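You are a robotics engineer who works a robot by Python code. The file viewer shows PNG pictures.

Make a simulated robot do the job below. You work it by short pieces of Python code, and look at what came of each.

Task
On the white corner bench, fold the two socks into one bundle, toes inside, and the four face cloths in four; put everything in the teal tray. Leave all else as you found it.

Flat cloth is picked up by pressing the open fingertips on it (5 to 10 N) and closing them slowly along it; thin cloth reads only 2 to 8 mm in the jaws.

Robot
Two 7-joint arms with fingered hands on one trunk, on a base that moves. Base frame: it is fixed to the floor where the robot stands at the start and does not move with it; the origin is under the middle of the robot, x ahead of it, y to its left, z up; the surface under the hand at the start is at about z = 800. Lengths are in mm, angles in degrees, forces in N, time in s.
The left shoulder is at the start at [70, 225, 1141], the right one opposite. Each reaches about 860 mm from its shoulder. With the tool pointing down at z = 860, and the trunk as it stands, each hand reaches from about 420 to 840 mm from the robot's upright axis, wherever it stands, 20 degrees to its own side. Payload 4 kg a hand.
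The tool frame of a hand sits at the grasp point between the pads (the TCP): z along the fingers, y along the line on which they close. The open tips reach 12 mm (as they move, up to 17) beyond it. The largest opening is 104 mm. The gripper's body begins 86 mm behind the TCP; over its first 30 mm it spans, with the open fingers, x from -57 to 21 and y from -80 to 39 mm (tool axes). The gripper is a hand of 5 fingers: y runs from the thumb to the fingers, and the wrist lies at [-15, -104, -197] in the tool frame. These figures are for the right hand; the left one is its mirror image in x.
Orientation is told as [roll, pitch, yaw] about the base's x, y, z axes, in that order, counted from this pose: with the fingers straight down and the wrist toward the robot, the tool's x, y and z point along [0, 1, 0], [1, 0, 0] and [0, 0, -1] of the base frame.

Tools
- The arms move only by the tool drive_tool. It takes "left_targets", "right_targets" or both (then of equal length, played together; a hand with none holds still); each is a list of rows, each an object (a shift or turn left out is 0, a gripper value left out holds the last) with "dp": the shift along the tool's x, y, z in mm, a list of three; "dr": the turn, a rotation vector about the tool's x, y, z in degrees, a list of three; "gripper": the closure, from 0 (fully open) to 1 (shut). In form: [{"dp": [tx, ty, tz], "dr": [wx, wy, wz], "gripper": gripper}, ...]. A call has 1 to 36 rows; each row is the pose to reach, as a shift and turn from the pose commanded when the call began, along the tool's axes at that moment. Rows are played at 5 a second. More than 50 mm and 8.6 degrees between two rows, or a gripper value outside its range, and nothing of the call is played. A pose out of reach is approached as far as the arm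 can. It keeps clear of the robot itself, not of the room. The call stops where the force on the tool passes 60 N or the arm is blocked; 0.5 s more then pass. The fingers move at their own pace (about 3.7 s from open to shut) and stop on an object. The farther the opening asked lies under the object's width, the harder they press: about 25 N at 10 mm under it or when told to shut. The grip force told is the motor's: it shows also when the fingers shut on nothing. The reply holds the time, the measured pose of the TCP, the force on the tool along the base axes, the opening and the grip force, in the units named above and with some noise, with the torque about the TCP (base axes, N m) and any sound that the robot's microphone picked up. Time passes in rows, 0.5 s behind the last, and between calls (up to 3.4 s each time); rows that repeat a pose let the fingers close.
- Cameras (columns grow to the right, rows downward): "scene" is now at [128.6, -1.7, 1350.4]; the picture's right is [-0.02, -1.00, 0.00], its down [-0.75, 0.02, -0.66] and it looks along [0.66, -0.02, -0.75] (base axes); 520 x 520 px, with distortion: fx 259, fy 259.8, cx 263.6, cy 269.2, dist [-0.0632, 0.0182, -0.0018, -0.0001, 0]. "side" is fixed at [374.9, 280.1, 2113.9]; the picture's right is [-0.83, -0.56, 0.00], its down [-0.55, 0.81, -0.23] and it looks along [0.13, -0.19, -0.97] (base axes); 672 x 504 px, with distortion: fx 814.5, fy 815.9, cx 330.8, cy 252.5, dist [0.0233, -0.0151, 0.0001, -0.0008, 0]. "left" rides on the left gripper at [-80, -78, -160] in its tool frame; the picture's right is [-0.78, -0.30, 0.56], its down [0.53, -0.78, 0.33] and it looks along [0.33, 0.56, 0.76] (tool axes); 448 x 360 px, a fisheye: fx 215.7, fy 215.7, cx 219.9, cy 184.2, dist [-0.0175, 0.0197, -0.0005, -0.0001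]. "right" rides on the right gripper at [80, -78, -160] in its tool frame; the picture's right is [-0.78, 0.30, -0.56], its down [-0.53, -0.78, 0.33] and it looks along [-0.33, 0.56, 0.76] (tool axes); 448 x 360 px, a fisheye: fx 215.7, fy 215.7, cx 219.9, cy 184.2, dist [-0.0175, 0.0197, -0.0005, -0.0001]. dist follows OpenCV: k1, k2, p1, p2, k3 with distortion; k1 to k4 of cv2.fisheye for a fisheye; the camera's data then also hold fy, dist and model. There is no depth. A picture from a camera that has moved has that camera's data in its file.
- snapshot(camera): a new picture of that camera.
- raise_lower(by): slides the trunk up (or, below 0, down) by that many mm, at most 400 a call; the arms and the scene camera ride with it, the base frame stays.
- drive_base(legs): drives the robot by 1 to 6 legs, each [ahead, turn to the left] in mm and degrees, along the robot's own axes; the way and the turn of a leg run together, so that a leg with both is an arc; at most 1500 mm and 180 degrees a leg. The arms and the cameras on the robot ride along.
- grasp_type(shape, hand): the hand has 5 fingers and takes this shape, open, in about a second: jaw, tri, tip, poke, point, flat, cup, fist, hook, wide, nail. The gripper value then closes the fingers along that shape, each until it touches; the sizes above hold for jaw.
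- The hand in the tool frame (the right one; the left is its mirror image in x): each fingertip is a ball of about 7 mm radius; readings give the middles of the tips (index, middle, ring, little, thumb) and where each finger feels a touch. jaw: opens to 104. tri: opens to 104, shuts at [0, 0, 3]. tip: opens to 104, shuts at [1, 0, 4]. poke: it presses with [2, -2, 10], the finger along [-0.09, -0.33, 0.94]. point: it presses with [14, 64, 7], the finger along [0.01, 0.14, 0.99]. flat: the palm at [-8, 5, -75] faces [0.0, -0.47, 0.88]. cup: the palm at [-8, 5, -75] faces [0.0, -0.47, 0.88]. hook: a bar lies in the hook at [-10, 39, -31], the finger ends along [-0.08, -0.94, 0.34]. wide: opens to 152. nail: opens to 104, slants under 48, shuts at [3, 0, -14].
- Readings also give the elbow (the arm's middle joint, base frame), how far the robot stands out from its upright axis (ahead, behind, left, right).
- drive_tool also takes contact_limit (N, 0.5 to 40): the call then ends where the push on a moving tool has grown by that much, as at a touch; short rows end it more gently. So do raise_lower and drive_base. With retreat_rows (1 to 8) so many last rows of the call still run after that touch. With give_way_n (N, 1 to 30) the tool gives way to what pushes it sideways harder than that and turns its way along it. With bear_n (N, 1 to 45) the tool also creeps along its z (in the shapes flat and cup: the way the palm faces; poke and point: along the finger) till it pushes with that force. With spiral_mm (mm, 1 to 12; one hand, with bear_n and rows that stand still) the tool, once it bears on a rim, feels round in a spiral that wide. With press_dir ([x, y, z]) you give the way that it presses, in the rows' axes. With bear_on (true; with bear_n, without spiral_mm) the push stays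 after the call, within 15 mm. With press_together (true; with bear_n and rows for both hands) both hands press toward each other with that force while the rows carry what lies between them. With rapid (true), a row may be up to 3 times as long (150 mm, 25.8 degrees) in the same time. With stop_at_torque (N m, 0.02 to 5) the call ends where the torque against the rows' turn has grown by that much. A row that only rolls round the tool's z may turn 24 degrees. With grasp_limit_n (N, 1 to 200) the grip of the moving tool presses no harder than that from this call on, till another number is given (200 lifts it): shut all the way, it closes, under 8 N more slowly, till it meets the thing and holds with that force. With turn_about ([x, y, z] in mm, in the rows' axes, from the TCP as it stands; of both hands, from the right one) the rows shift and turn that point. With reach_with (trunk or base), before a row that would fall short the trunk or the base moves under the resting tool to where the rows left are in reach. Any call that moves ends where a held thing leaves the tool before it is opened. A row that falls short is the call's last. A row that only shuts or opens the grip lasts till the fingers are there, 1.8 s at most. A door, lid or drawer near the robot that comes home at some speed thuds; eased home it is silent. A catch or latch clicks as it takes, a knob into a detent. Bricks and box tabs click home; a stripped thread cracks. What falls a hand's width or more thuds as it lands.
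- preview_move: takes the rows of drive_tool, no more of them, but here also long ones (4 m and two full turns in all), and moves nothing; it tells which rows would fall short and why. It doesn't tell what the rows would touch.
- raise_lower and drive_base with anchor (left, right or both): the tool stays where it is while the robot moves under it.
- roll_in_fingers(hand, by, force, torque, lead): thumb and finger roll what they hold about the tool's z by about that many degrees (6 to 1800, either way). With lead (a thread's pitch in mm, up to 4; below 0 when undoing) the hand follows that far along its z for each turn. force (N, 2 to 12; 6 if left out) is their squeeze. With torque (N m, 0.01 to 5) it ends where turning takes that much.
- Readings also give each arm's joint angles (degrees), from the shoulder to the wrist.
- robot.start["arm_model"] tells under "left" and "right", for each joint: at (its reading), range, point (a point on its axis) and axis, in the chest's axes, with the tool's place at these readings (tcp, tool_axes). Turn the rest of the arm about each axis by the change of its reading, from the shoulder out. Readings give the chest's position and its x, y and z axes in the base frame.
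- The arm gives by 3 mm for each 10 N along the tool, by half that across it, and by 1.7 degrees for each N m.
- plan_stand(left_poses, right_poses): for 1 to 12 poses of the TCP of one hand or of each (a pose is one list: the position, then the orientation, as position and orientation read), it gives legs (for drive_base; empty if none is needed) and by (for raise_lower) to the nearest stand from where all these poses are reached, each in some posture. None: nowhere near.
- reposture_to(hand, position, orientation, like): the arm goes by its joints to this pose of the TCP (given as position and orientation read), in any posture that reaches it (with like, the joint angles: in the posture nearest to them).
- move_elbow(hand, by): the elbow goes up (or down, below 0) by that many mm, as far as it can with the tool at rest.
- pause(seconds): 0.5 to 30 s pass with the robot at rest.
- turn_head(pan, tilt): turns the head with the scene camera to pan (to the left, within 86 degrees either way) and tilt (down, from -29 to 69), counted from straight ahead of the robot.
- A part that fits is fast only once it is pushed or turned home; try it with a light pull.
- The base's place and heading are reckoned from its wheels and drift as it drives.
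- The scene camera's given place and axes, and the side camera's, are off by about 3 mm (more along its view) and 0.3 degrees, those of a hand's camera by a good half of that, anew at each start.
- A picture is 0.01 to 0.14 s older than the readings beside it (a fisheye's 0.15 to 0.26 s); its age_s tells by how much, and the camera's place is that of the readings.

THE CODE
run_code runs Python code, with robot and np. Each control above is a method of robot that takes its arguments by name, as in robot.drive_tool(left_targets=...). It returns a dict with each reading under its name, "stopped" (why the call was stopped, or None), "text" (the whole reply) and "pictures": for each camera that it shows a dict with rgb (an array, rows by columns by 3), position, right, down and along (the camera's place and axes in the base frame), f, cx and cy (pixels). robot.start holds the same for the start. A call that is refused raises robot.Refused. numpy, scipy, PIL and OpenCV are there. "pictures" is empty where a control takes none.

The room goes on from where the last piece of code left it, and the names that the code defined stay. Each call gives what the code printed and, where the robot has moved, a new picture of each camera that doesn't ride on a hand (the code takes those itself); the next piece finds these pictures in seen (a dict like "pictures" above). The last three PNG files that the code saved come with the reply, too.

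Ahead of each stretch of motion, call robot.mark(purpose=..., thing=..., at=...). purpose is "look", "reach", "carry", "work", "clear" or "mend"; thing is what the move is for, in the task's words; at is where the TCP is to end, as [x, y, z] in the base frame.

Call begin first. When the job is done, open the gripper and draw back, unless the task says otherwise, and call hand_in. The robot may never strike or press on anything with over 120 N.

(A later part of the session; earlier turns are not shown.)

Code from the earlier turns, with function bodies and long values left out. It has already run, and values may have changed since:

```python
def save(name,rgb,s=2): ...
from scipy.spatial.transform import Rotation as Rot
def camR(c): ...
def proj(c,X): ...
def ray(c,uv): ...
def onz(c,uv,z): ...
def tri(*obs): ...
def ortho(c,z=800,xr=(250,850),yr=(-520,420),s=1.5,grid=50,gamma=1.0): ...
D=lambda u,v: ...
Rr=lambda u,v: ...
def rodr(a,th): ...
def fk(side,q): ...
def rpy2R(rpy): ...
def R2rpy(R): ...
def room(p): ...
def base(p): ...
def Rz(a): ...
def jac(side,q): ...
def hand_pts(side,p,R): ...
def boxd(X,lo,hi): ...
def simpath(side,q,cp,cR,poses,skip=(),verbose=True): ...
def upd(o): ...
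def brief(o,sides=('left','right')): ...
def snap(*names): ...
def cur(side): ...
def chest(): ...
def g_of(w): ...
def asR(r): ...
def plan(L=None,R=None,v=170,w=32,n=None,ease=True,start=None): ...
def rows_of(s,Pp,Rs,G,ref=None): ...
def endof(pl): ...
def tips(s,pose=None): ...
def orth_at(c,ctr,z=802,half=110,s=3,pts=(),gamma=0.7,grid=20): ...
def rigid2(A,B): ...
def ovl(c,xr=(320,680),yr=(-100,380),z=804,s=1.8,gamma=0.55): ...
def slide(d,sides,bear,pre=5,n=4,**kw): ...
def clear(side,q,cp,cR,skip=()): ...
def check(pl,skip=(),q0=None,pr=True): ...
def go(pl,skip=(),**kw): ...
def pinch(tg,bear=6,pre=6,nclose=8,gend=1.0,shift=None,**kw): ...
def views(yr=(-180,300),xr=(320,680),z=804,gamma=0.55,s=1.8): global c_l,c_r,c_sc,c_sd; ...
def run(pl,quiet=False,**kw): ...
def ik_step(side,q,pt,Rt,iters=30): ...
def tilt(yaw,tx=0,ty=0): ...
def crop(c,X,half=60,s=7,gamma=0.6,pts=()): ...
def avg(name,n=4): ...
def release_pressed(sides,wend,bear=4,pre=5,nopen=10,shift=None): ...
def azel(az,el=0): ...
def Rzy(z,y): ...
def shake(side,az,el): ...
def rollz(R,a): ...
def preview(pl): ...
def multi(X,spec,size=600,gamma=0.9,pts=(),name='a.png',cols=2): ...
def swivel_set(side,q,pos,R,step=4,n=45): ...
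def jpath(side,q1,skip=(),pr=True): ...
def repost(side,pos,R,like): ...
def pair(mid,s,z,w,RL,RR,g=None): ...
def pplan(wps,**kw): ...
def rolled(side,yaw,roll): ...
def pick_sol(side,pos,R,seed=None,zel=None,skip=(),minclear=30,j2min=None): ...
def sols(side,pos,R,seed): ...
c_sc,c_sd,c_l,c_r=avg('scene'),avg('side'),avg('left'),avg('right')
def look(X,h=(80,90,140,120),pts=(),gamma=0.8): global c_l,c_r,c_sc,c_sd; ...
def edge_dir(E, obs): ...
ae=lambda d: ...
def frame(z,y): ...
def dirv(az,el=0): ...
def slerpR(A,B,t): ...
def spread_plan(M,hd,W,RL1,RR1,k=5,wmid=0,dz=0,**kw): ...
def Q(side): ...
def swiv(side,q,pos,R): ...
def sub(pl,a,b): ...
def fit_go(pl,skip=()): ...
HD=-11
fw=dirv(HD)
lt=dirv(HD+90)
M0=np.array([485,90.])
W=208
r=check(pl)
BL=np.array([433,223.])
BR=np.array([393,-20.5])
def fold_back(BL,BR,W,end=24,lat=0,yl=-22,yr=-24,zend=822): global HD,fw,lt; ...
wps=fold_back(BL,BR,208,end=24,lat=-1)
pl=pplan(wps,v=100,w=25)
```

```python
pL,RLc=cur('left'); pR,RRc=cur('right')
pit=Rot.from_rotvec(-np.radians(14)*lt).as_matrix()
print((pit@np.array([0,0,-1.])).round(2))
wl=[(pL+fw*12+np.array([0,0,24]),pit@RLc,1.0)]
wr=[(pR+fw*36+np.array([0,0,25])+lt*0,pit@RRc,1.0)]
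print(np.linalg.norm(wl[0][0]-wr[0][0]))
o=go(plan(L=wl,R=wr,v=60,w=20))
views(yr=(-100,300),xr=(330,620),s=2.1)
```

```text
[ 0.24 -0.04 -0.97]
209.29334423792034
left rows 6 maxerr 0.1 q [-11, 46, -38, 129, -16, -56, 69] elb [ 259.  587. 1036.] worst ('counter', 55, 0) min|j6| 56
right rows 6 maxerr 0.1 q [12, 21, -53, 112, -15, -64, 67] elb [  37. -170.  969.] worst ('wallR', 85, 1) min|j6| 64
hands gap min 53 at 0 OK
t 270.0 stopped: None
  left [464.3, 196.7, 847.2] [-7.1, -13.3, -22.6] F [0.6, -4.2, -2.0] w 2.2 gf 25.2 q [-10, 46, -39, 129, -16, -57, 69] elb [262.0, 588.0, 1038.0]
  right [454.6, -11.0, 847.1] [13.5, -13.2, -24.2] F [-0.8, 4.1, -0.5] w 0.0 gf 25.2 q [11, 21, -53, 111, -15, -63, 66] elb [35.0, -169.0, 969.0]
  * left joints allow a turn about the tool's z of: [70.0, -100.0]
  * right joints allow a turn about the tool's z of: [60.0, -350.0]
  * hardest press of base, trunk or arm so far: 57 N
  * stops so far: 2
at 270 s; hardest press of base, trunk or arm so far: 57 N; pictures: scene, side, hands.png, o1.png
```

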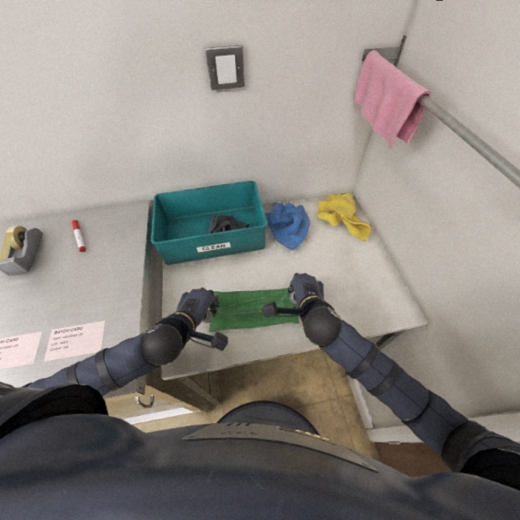

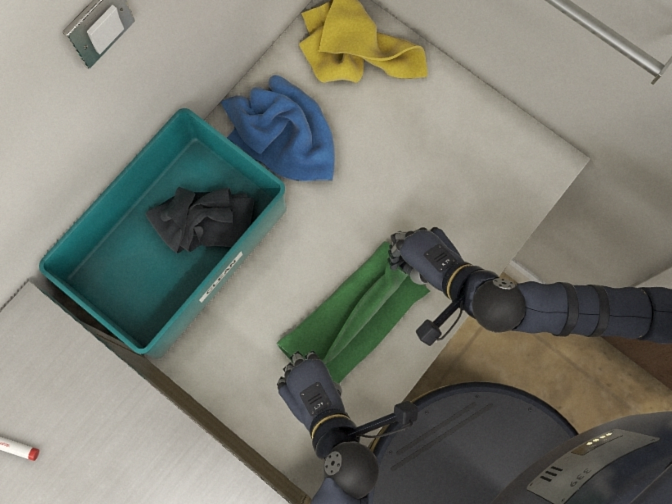

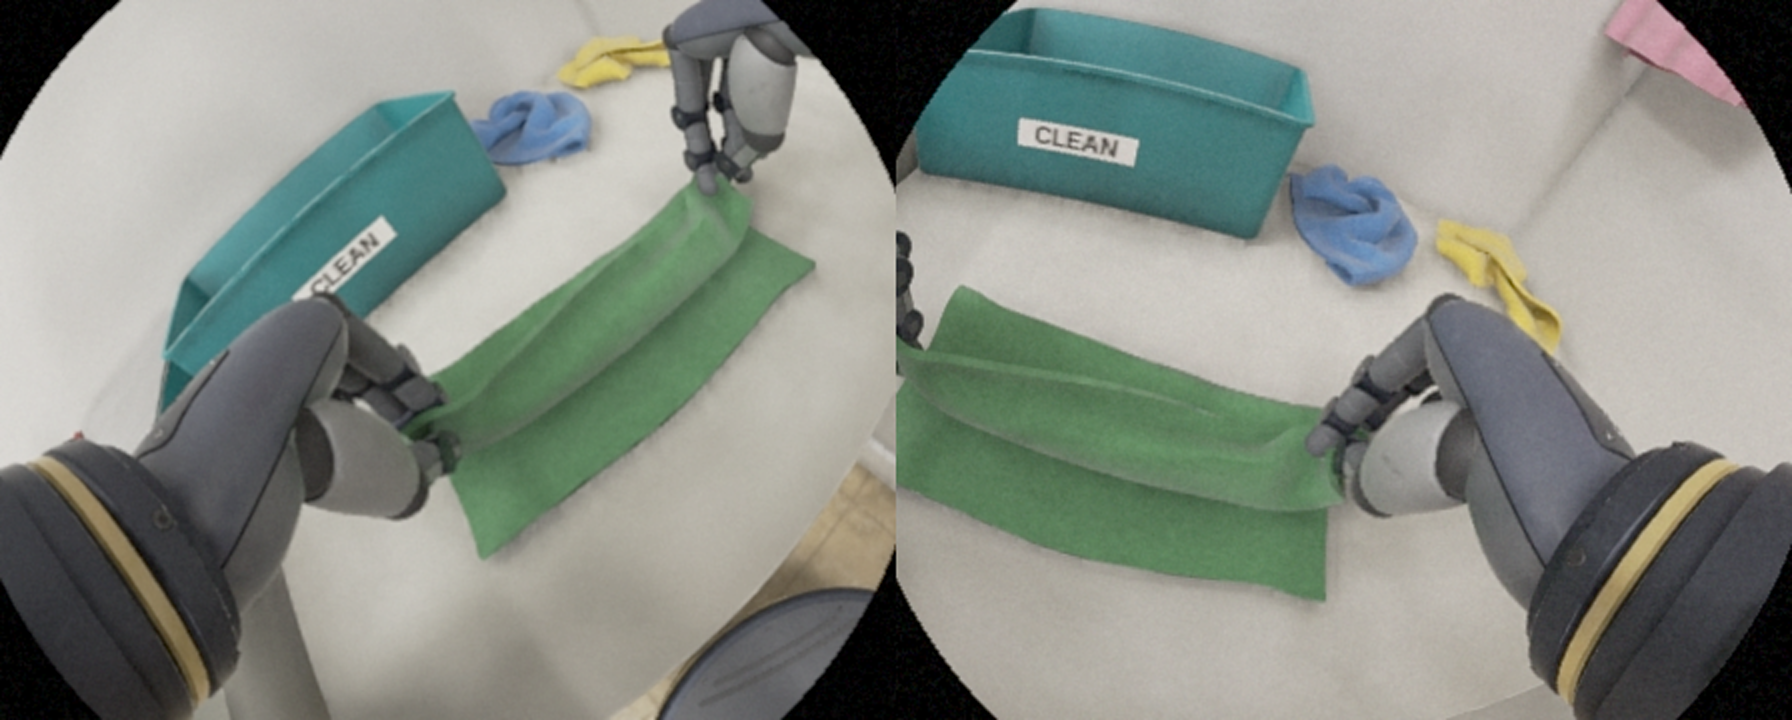

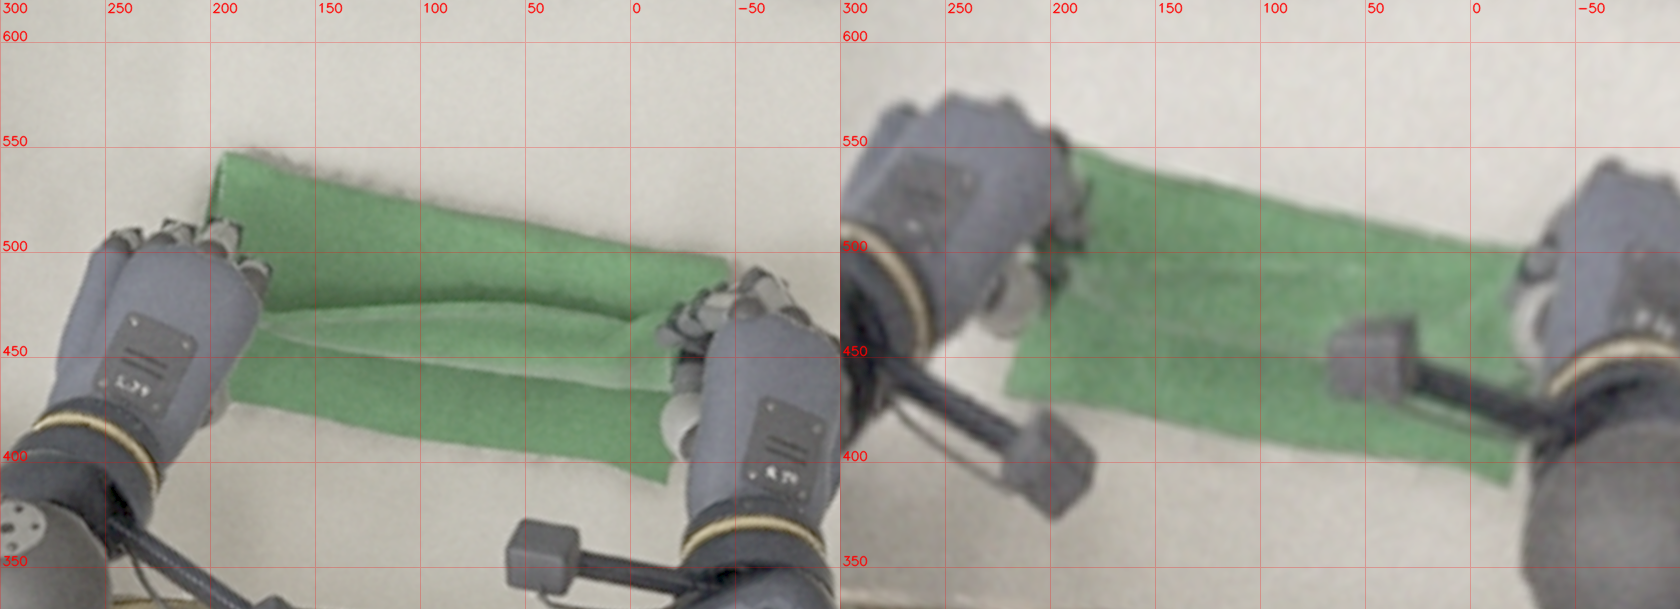

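```python
BL=np.array([431,222.]); BR=np.array([390,-18.])
d=BL-BR; HD=np.degrees(np.arctan2(d[1],d[0]))-90; fw=dirv(HD); lt=dirv(HD+90); B=np.r_[(BL+BR)/2,0]
print(HD)
def P2(s,l,z): return B+fw*s+lt*l+np.array([0,0,z])
Ls=[];Rs=[]
for sl,zl,sr,zr,yr,r in [(85,890,98,884,-40,16),(135,886,138,882,-54,18),(85,880,96,872,-58,16),(46,853,62,849,-58,13),(27,829,43,829,-58,11)]:
    Ls.append((P2(sl,103,zl),rolled('left',-20,r),1.0)); Rs.append((P2(sr,-109,zr),rolled('right',yr,r),1.0))
pl=plan(L=Ls,R=Rs,v=100,w=25)
r=check(pl)
if r['ok']:
    robot.mark(purpose="mend",thing="green face cloth",at=Ls[-1][0].round().tolist())
    o=go(pl)
    views(yr=(-100,300),xr=(330,620),s=2.1)
```

```text
-9.69444428519418
left rows 15 maxerr 0.1 q [-4, 48, -39, 127, 4, -62, 67] elb [ 288.  582. 1041.] worst ('counter', 57, 14) min|j6| 57
right rows 15 maxerr 0.2 q [15, 10, -56, 105, -19, -95, 90] elb [  82. -123.  961.] worst ('wallR', 89, 0) min|j6| 65
hands gap min 60 at 0 OK
left rows 15 maxerr 0.1 q [-4, 48, -39, 127, 4, -62, 67] elb [ 288.  582. 1041.] worst ('counter', 57, 14) min|j6| 57
right rows 15 maxerr 0.2 q [15, 10, -56, 105, -19, -95, 90] elb [  82. -123.  961.] worst ('wallR', 89, 0) min|j6| 65
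hands gap min 60 at 0 OK
t 273.4 stopped: None
  left [454.8, 198.6, 829.5] [-10.7, -0.3, -20.0] F [0.5, -5.9, 0.3] w 2.2 gf 25.4 q [-4, 47, -39, 127, 3, -62, 66] elb [286.0, 580.0, 1039.0]
  right [435.4, -12.2, 829.9] [11.5, -0.1, -58.2] F [0.7, 4.8, 2.0] w 0.0 gf 25.3 q [12, 8, -52, 105, -22, -93, 87] elb [73.0, -106.0, 955.0]
  * left joints allow a turn about the tool's z of: [50.0, -80.0]
  * right joints allow a turn about the tool's z of: [30.0, -110.0]
  * hardest press of base, trunk or arm so far: 57 N
  * stops so far: 2
at 273 s; hardest press of base, trunk or arm so far: 57 N; pictures: scene, side, hands.png, o1.png
```

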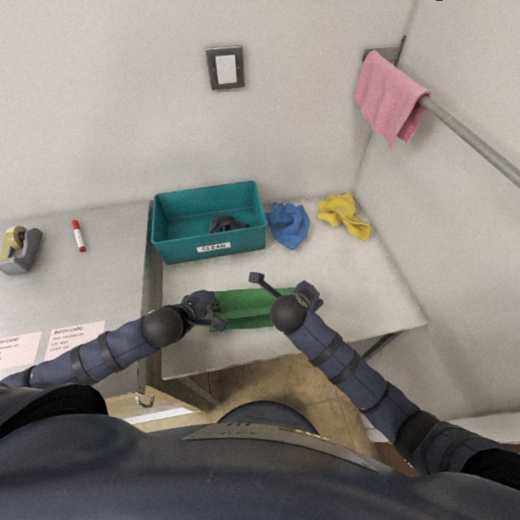

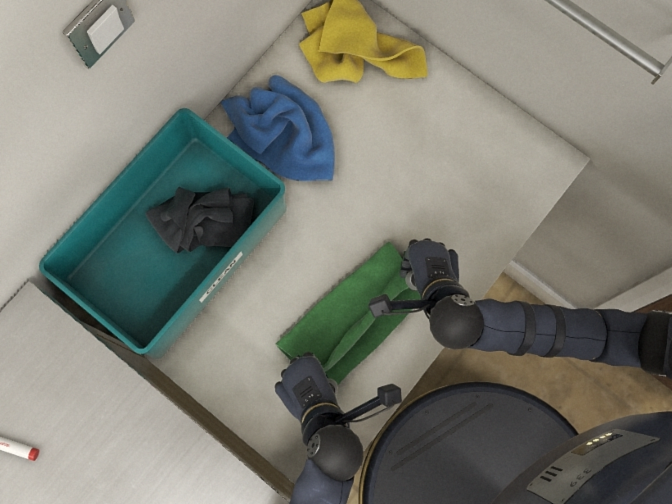

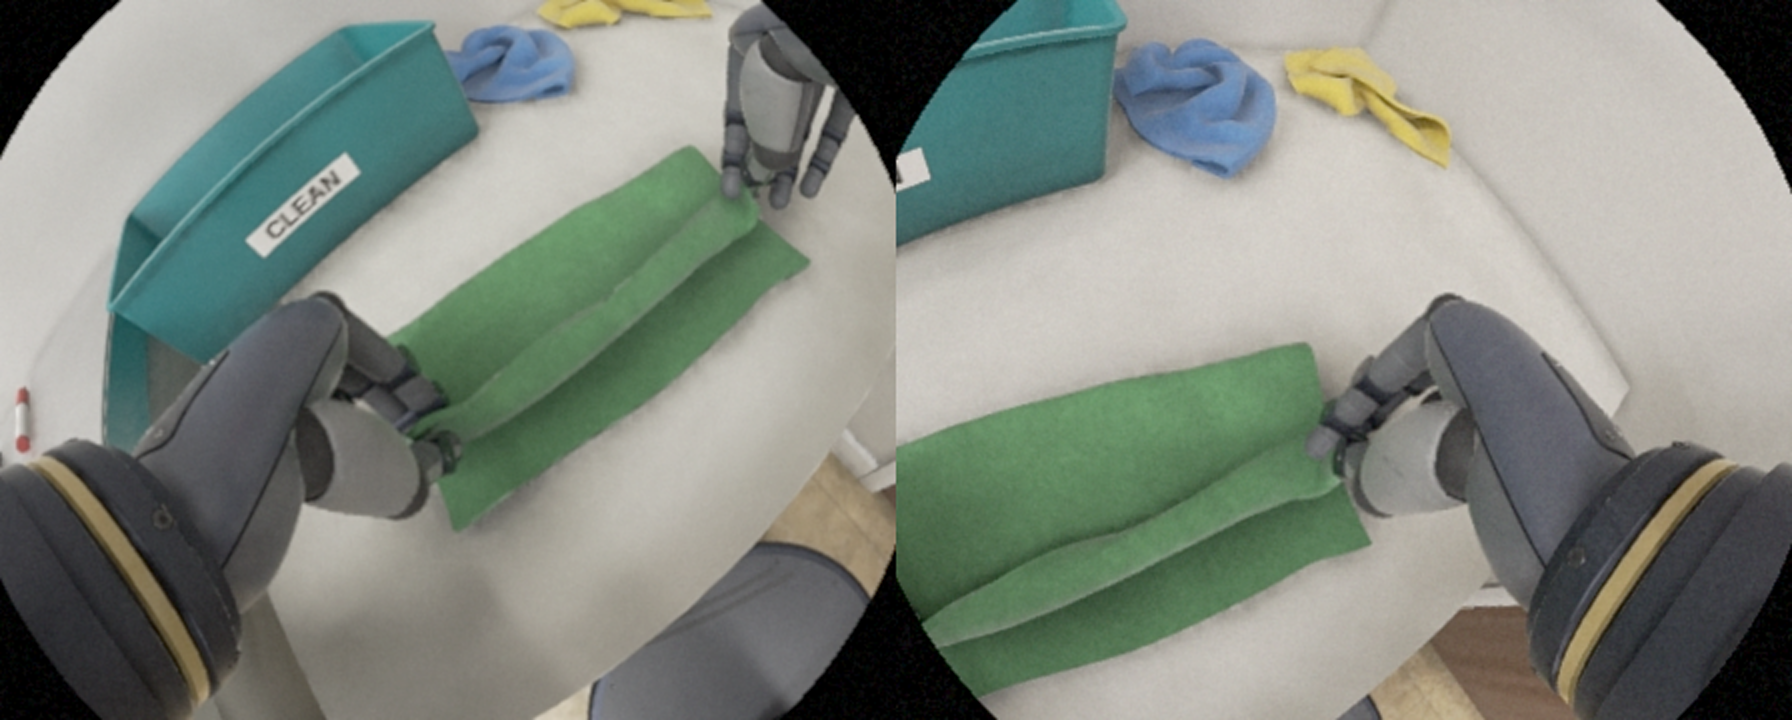

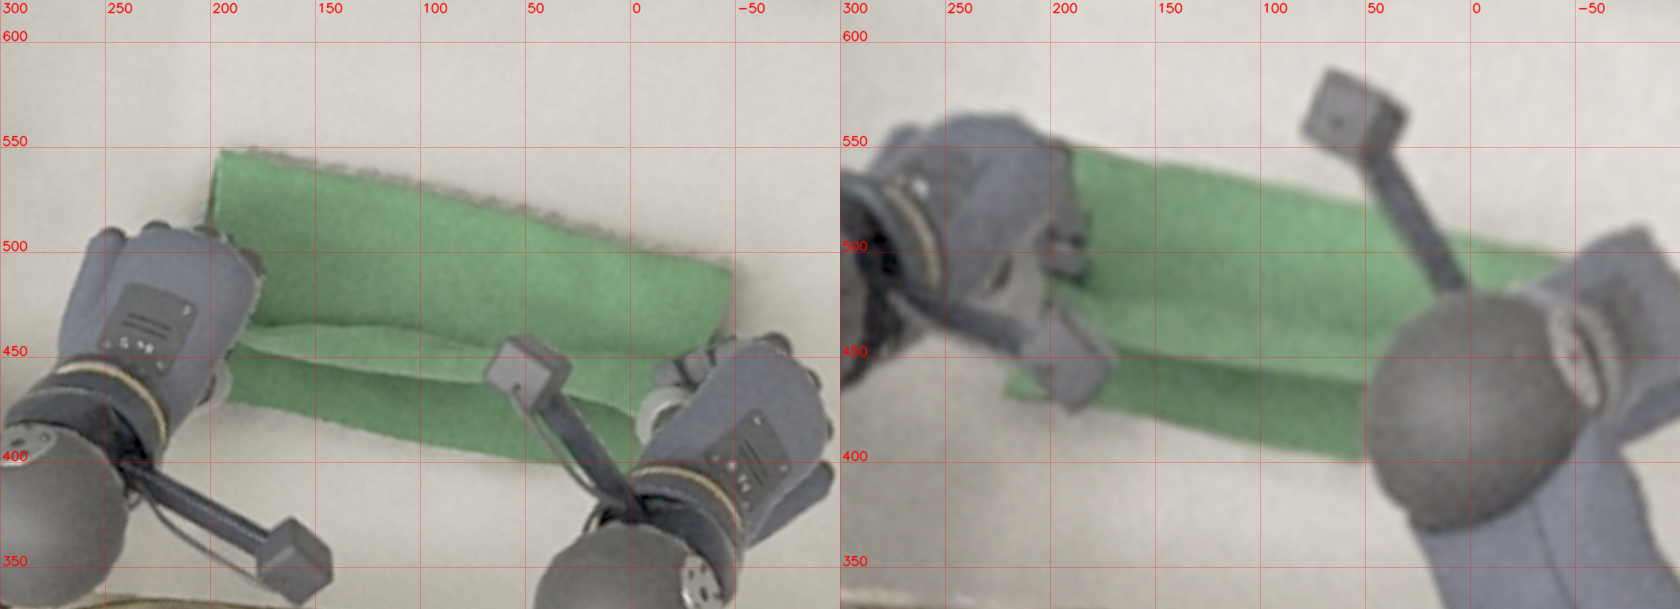

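```python
pL,RLc=cur('left'); pR,RRc=cur('right')
robot.mark(purpose="clear",thing="green face cloth",at=(pL+[0,10,90]).round().tolist())
o=go(plan(L=[(pL-lt*1.5,RLc,g_of(30))],R=[(pR+lt*1.5,RRc,g_of(30))],n=6,ease=False))
o=go(plan(L=[(pL+[0,2,40],RLc,g_of(40)),(pL+[25,15,95],rolled('left',-40,12),g_of(55))],
          R=[(pR+[0,-3,40],RRc,g_of(36)),(pR+[35,-95,150],rolled('right',-35,25),g_of(36))],v=150,w=28))
views(yr=(-100,300),xr=(330,620),s=2.1)
```

```text
left rows 6 maxerr 0.0 q [-4, 47, -39, 127, 3, -62, 66] elb [ 286.  579. 1038.] worst ('counter', 55, 2) min|j6| 62
right rows 6 maxerr 0.0 q [12, 8, -53, 105, -22, -93, 87] elb [  74. -106.  955.] worst ('bench', 146, 0) min|j6| 93
hands gap min 56 at 5 OK
t 277.3 stopped: None
  left [455.5, 199.3, 828.7] [-10.7, -0.3, -20.1] F [0.8, 1.1, 0.0] w 29.2 gf 0.0 q [-4, 47, -39, 127, 3, -62, 66] elb [286.0, 581.0, 1040.0]
  right [435.5, -13.4, 829.0] [11.3, -0.3, -58.1] F [-0.4, -3.0, 0.4] w 29.2 gf 0.0 q [12, 8, -52, 105, -22, -93, 87] elb [73.0, -107.0, 955.0]
  * left joints allow a turn about the tool's z of: [50.0, -80.0]
  * right joints allow a turn about the tool's z of: [30.0, -110.0]
  * hardest press of base, trunk or arm so far: 57 N
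  * stops so far: 2
left rows 8 maxerr 0.0 q [8, 65, -34, 133, 39, -54, 46] elb [ 347.  621. 1128.] worst ('counter', 60, 0) min|j6| 54
right rows 8 maxerr 0.2 q [22, 25, -30, 121, 20, -83, 61] elb [  74. -218. 1000.] worst ('wallR', 41, 7) min|j6| 83
hands gap min 61 at 0 OK
t 279.5 stopped: None
  left [479.8, 213.9, 924.7] [-11.8, 0.1, -39.6] F [-1.2, 1.4, -0.6] w 54.0 gf 0.1 q [7, 65, -34, 133, 38, -55, 46] elb [345.0, 620.0, 1125.0]
  right [470.7, -107.8, 980.1] [24.9, 0.0, -35.2] F [-0.1, -0.2, -1.7] w 35.5 gf 0.1 q [21, 24, -29, 121, 19, -83, 60] elb [75.0, -211.0, 996.0]
  * left joints allow a turn about the tool's z of: [220.0, -60.0]
  * right joints allow a turn about the tool's z of: [40.0, -230.0]
  * hardest press of base, trunk or arm so far: 57 N
  * stops so far: 2
at 280 s; hardest press of base, trunk or arm so far: 57 N; pictures: scene, side, hands.png, o1.png
```

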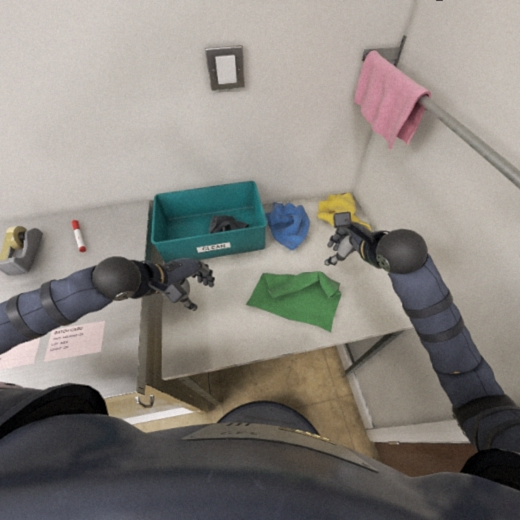

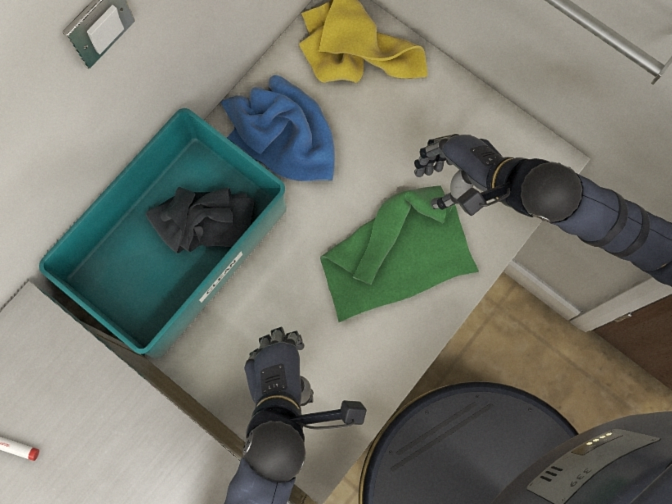

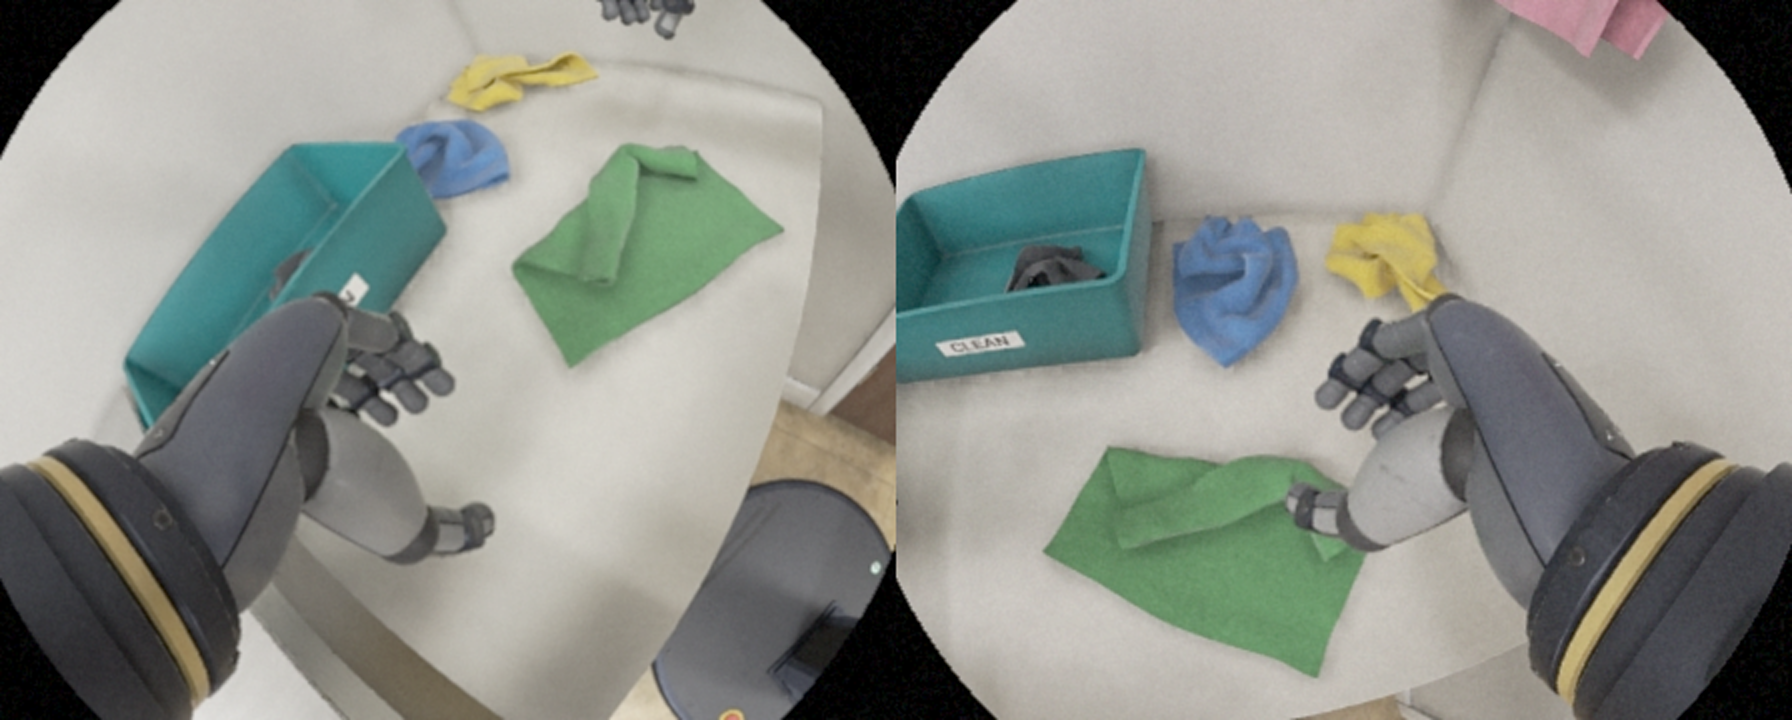

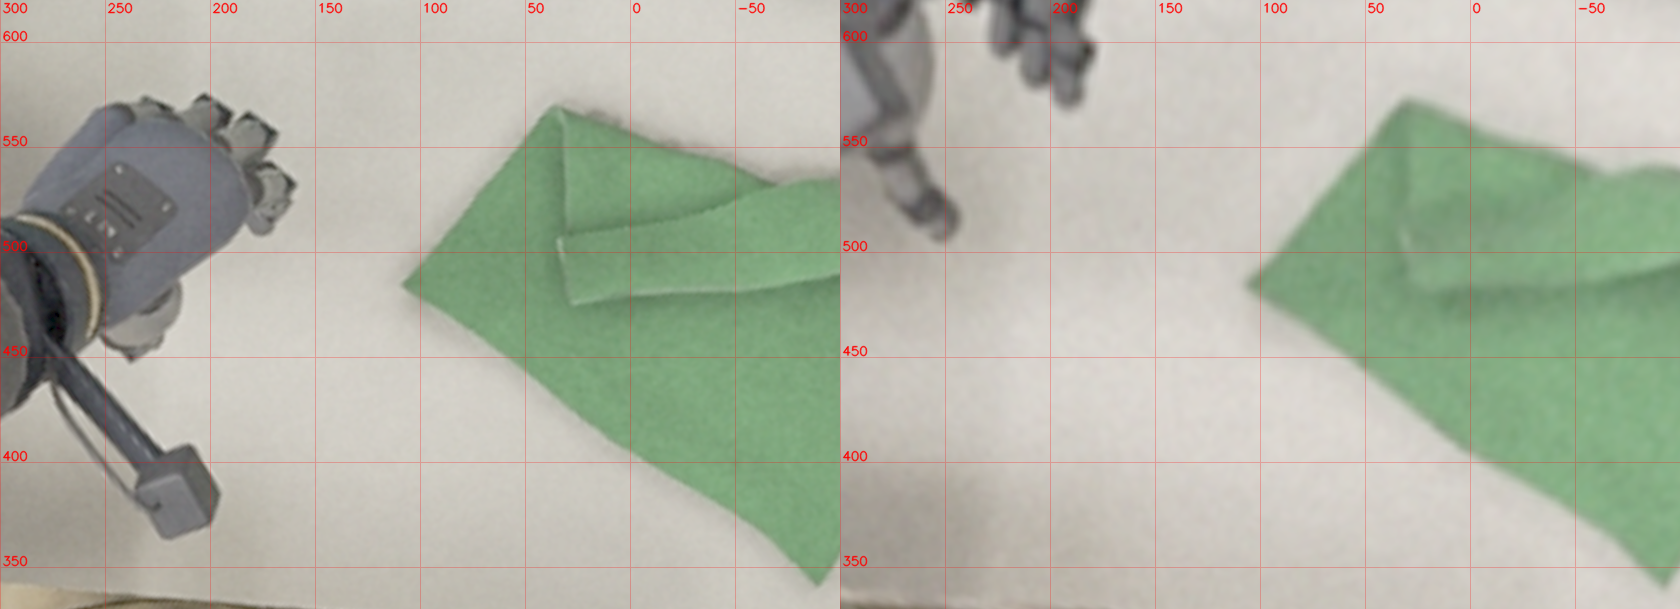

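```python
views(yr=(-230,150),xr=(310,620),s=2.3,gamma=0.7)
multi(np.array([480,-50,805.]),[(c_sc,55),(c_sd,90),(c_l,85),(c_r,100)],size=700,gamma=0.7)
```

```text
at 280 s; hardest press of base, trunk or arm so far: 57 N; pictures: hands.png, o1.png, a.png
```

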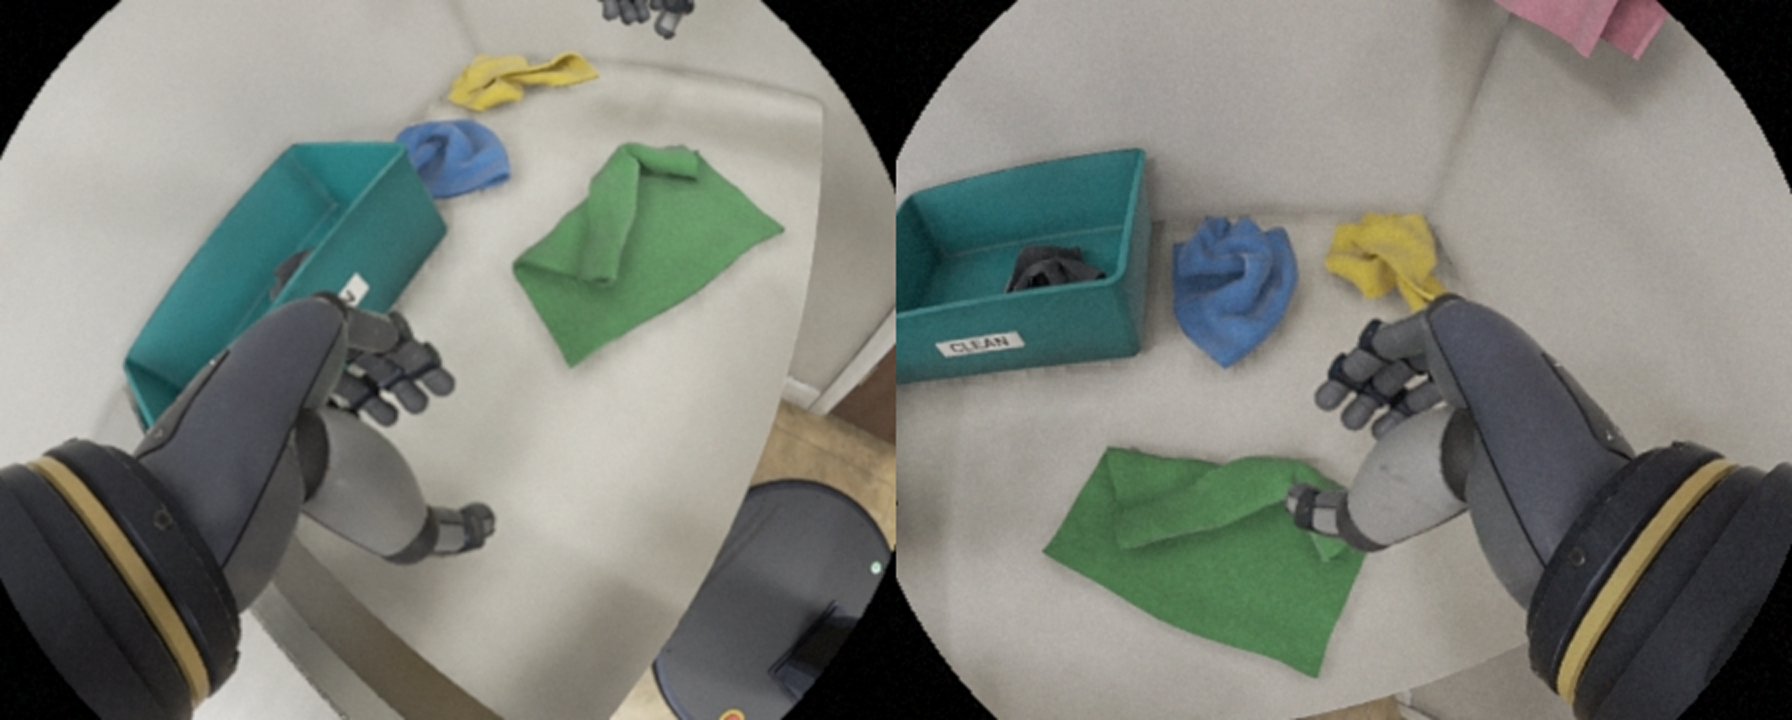

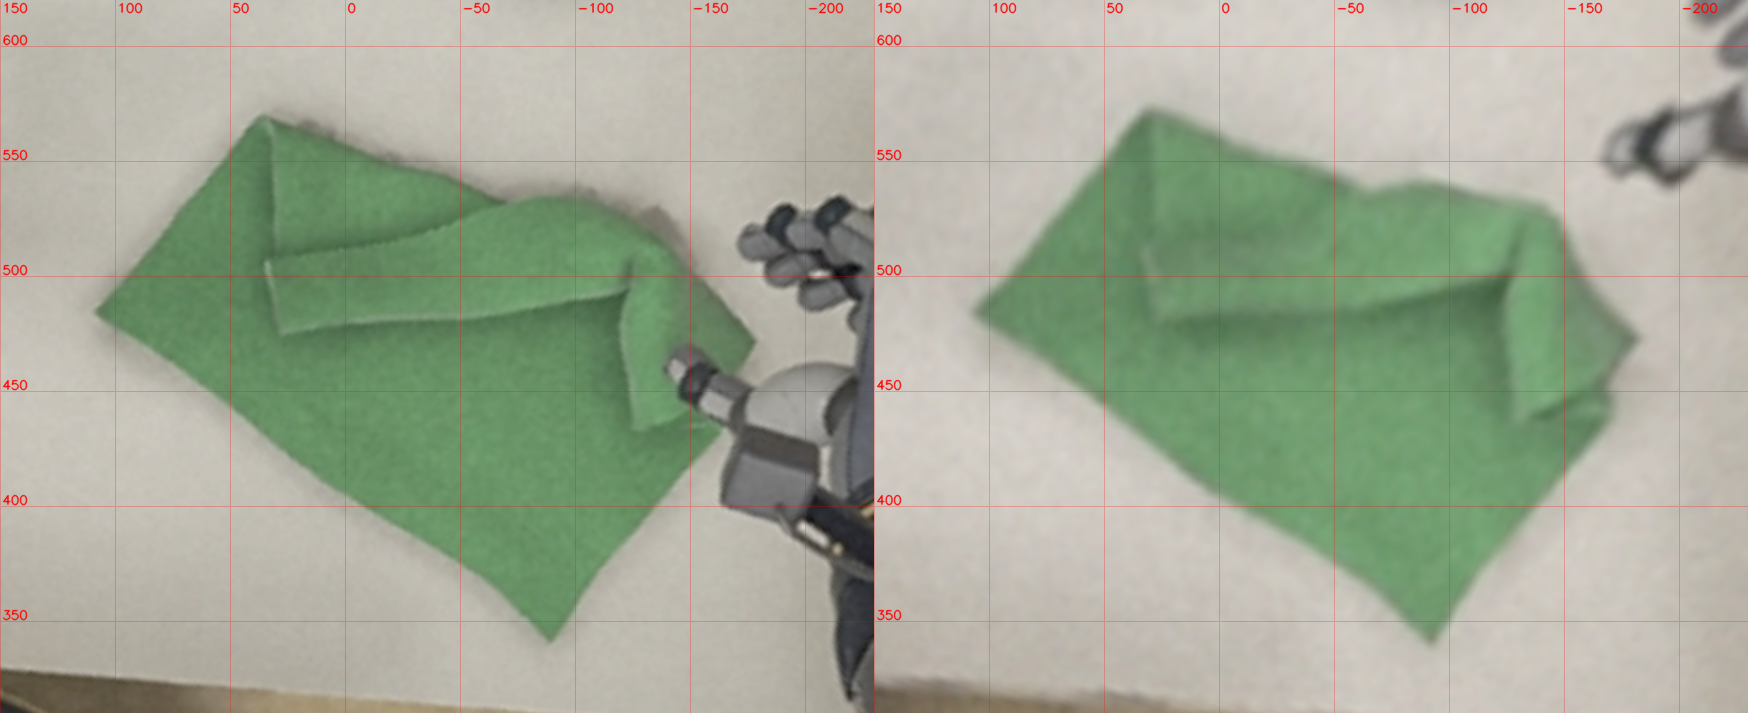

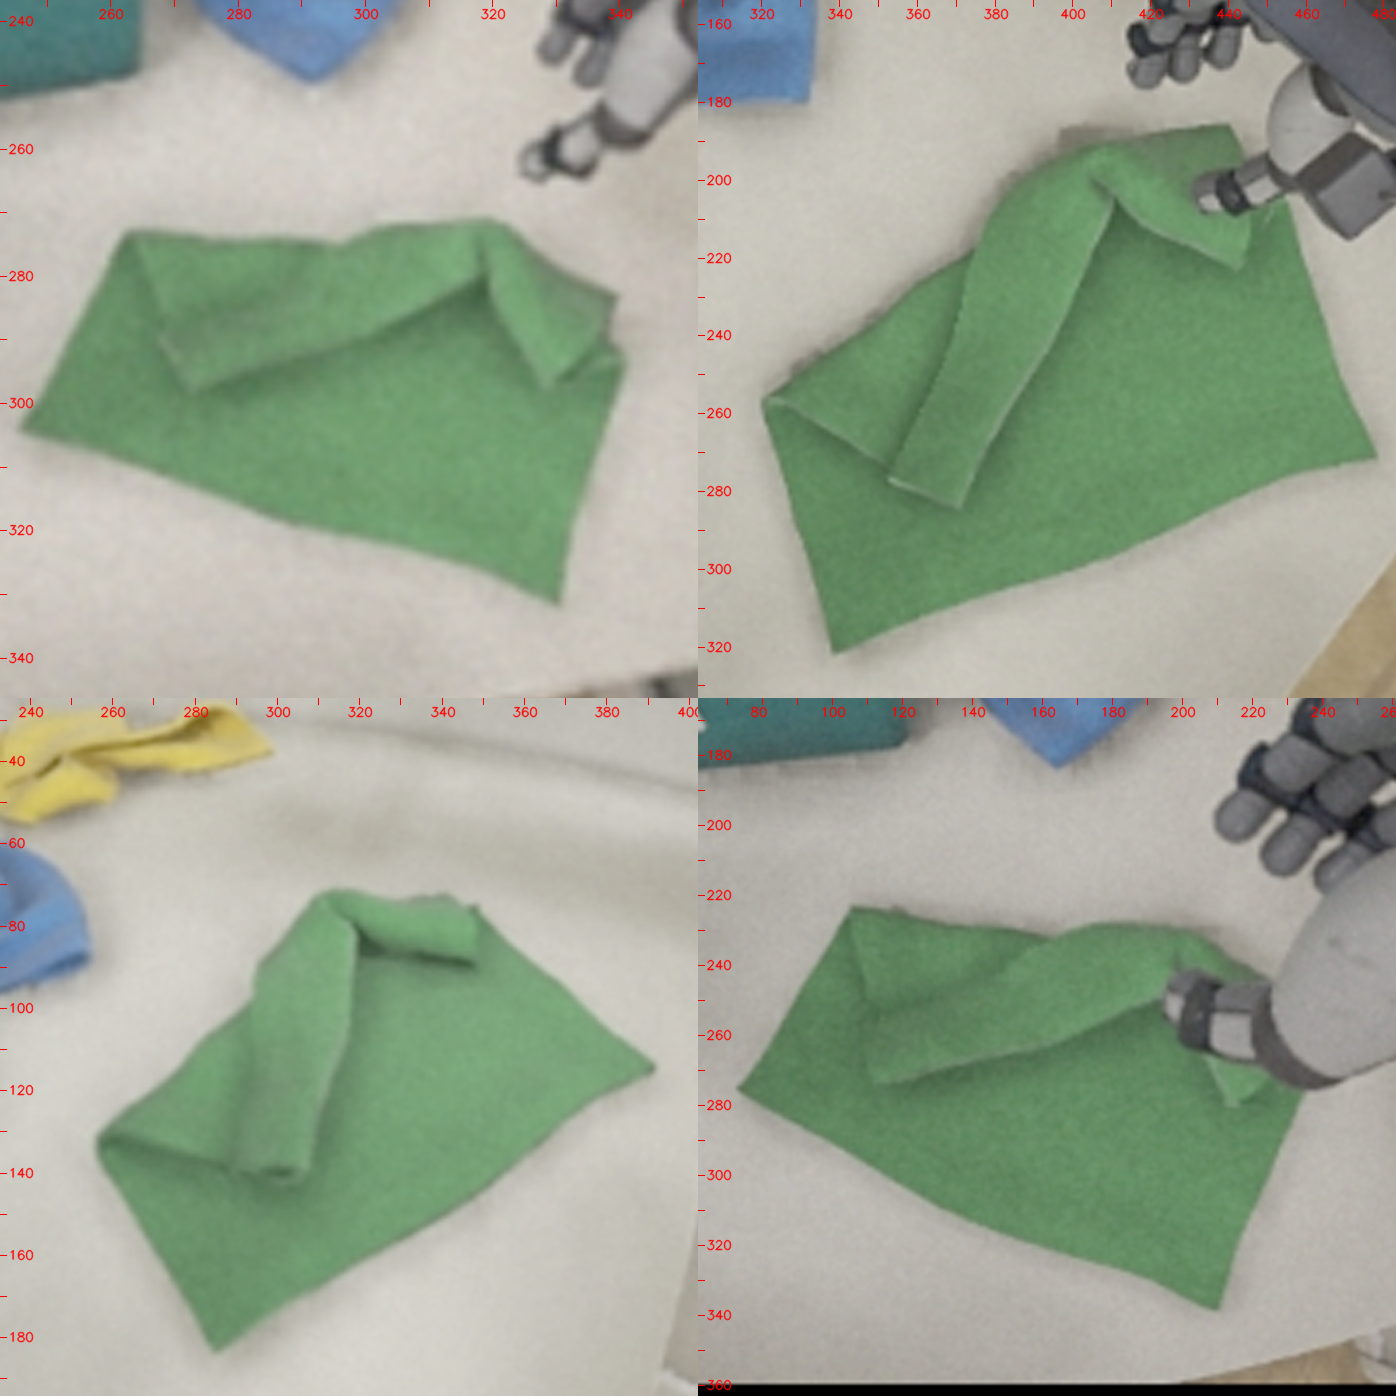

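```python
import dis,io
def src(f):
    out=[];line=None
    for i in dis.get_instructions(f):
        if i.opname in('RESUME','CACHE','PRECALL','PUSH_NULL','POP_TOP','COPY_FREE_VARS','MAKE_CELL'): continue
        if i.starts_line: out.append('\n')
        a=i.argrepr
        out.append((a if i.opname.startswith('LOAD') else (i.opname[:5].lower()+':'+a if a else i.opname[:7].lower()))+' ')
    print(f.__name__,''.join(out))
src(pinch); src(release_pressed); src(run); src(go); src(tilt); src(rolled)
```

```text
pinch 
build_m store:pl 
tg items + NULL|self call get_ite extende for_i:to L7 unpack_ store:s, pt 
cur + NULL s call unpack_ store:p, R pt pop_j:to L2 p jump_:to L3 np array + NULL|self pt float call store:pt, pre nclose binar:+ 2 binar:+ store:N 
np r_ np zeros + NULL|self pre call np linspace + NULL|self 0 1 nclose 1 binar:+ call 1 None binary_ 1 1 build_t binary_ store:f 
np r_ 0 f None -1 binary_ build_t binary_ store:fs 
shift copy to_bool pop_j:to L4 build_m get + NULL|self s 0 call store:sh 
np array + NULL|self range + NULL N call get_ite i swap build_l swap get_ite for_i:to L6 store:i p, pt p binar:- min + NULL 1 i 1 binar:+ 3 binar:/ call binar:* binar:+ R None None build_s 1 build_t binary_ sh binar:* fs i binary_ binar:* binar:+ list_ap jump_:to L5 end_for swap store:i call store:Pp 
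Pp R build_l N binar:* GR s binary_ gend GR s binary_ binar:- f binar:* binar:+ build_t pl, s store_s extende jump_:to L1 
end_for 
run + NULL pl build_t 'bear_n' bear build_m kw dict_me call_fu return_ 
swap 
swap store:i reraise 
release_pressed 
build_m store:pl 
sides get_ite extende for_i:to L3 store:s 
cur + NULL s call unpack_ store:p, R pre, nopen binar:+ 1 binar:+ store:N np r_ np zeros + NULL|self pre call np linspace + NULL|self 0 1 nopen 1 binar:+ call 1 None binary_ 1 build_t binary_ store:f 
min + NULL GR s binary_ g_of + NULL ST s '_grip_width' binar:+ binary_ call 0.05 binar:+ call store:g0 np where + NULL|self f 0 compa:> g0 g_of + NULL wend call g0 binar:- f binar:* binar:+ GR s binary_ call store:G 
np array + NULL|self shift copy to_bool pop_j:to L2 build_m get + NULL|self s build_l (0, 0, 0) list_ex call float call store:sh 
p np outer + NULL|self f, sh call binar:+ R build_l N binar:* G build_t pl, s store_s extende jump_:to L1 
end_for 
run + NULL pl, bear ('bear_n',) call_kw return_ 
run 
pl get_ite s swap build_m swap get_ite for_i:to L2 store:s, s np array + NULL|self ST s '_joint angles' binar:+ binary_ call map_add jump_:to L1 end_for store:q0 store:s chest + NULL call store:ch 
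_run + NULL pl, quiet build_t build_m kw dict_me call_fu store:o 
o 'stopped' binary_ to_bool pop_j:to L5 'bear_n' kw contain pop_j:to L5 LOG append + NULL|self pl, q0 ch, pl get_ite s swap build_m swap get_ite for_i:to L4 store:s, s np array + NULL|self ST s '_joint angles' binar:+ binary_ call map_add jump_:to L3 end_for swap store:s build_t call 
o return_ 
swap 
swap store:s reraise 
swap 
swap store:s reraise 
go 
check + NULL pl, skip call store:r 
r 'ok' binary_ to_bool pop_j:to L1 RuntimeError + NULL 'clearance check failed; nothing moved' call raise_v 
run + NULL pl build_t build_m kw dict_me call_fu store:o 
o 'stopped' binary_ to_bool pop_j:to L2 kw get + NULL|self 'contact_limit' call to_bool pop_j:to L2 RuntimeError + NULL 'stopped: ' o 'stopped' binary_ binar:+ call raise_v 
o return_ 
tilt rpy2R + NULL 0 0 yaw build_l call Rot from_rotvec + NULL|self tx, ty 0 build_l True ('degrees',) call_kw as_matrix + NULL|self call binar:@ return_ 
rolled 
shake + NULL side, side 'right' compa:bool(==) pop_j:to L1 yaw 90 binar:+ jump_:to L2 yaw 90 binar:- 90 roll binar:- unary_n call return_
at 280 s; hardest press of base, trunk or arm so far: 57 N; pictures: none, as the robot has not moved
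```

```python
TL=np.array([500,71,821.]); TR_=np.array([383,-91,821.])
RL=rolled('left',-42,3); RR=rolled('right',-18,3)
pl=plan(L=[(TL+[-2,15,45],RL,g_of(42)),(TL,RL,g_of(42))],R=[(TR_+[6,-3,50],RR,g_of(42)),(TR_,RR,g_of(42))],v=150,w=28)
r=check(pl)
if r['ok']:
    robot.mark(purpose="mend",thing="green face cloth",at=TL.tolist())
    o=go(pl)
    views(yr=(-230,150),xr=(310,620),s=2.3,gamma=0.7)
    print(tips('left'),tips('right'))
```

```text
left rows 9 maxerr 0.2 q [21, 30, -52, 107, 14, -64, 40] elb [ 362.  460. 1005.] worst ('counter', 21, 8) min|j6| 58
right rows 9 maxerr 0.2 q [9, 32, -45, 116, 4, -70, 49] elb [  -3. -217.  993.] worst ('wallR', 27, 4) min|j6| 70
hands gap min 36 at 8 OK
left rows 9 maxerr 0.2 q [21, 30, -52, 107, 14, -64, 40] elb [ 362.  460. 1005.] worst ('counter', 21, 8) min|j6| 58
right rows 9 maxerr 0.2 q [9, 32, -45, 116, 4, -70, 49] elb [  -3. -217.  993.] worst ('wallR', 27, 4) min|j6| 70
hands gap min 36 at 8 OK
t 282.0 stopped: None
  left [499.2, 70.7, 820.5] [-3.3, 0.2, -42.0] F [-0.3, 1.5, -0.3] w 42.2 gf 0.1 q [21, 31, -53, 107, 15, -64, 41] elb [363.0, 461.0, 1006.0]
  right [381.9, -90.6, 820.4] [3.0, 0.1, -18.0] F [0.0, -0.9, 1.2] w 40.7 gf 0.0 q [9, 33, -46, 116, 4, -70, 50] elb [-2.0, -220.0, 994.0]
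  * left joints allow a turn about the tool's z of: [210.0, -90.0]
  * right joints allow a turn about the tool's z of: [80.0, -240.0]
  * hardest press of base, trunk or arm so far: 57 N
  * stops so far: 2
[[516.61747684  47.61834973 817.11194434]
 [528.15275334  59.24048545 815.86560681]
 [539.14188898  72.32816348 818.48888371]
 [551.57036747  82.48673329 829.58556708]
 [477.51605491  90.56802233 818.08376035]] [[ 410.53809453  -93.04781838  816.28688357]
 [ 403.96155254 -109.07633766  815.38374183]
 [ 400.41875235 -125.17768489  818.92707137]
 [ 397.02944343 -142.46563307  829.72287762]
 [ 354.08448764  -81.69560192  817.13979038]]
at 282 s; hardest press of base, trunk or arm so far: 57 N; pictures: scene, side, hands.png, o1.png
```

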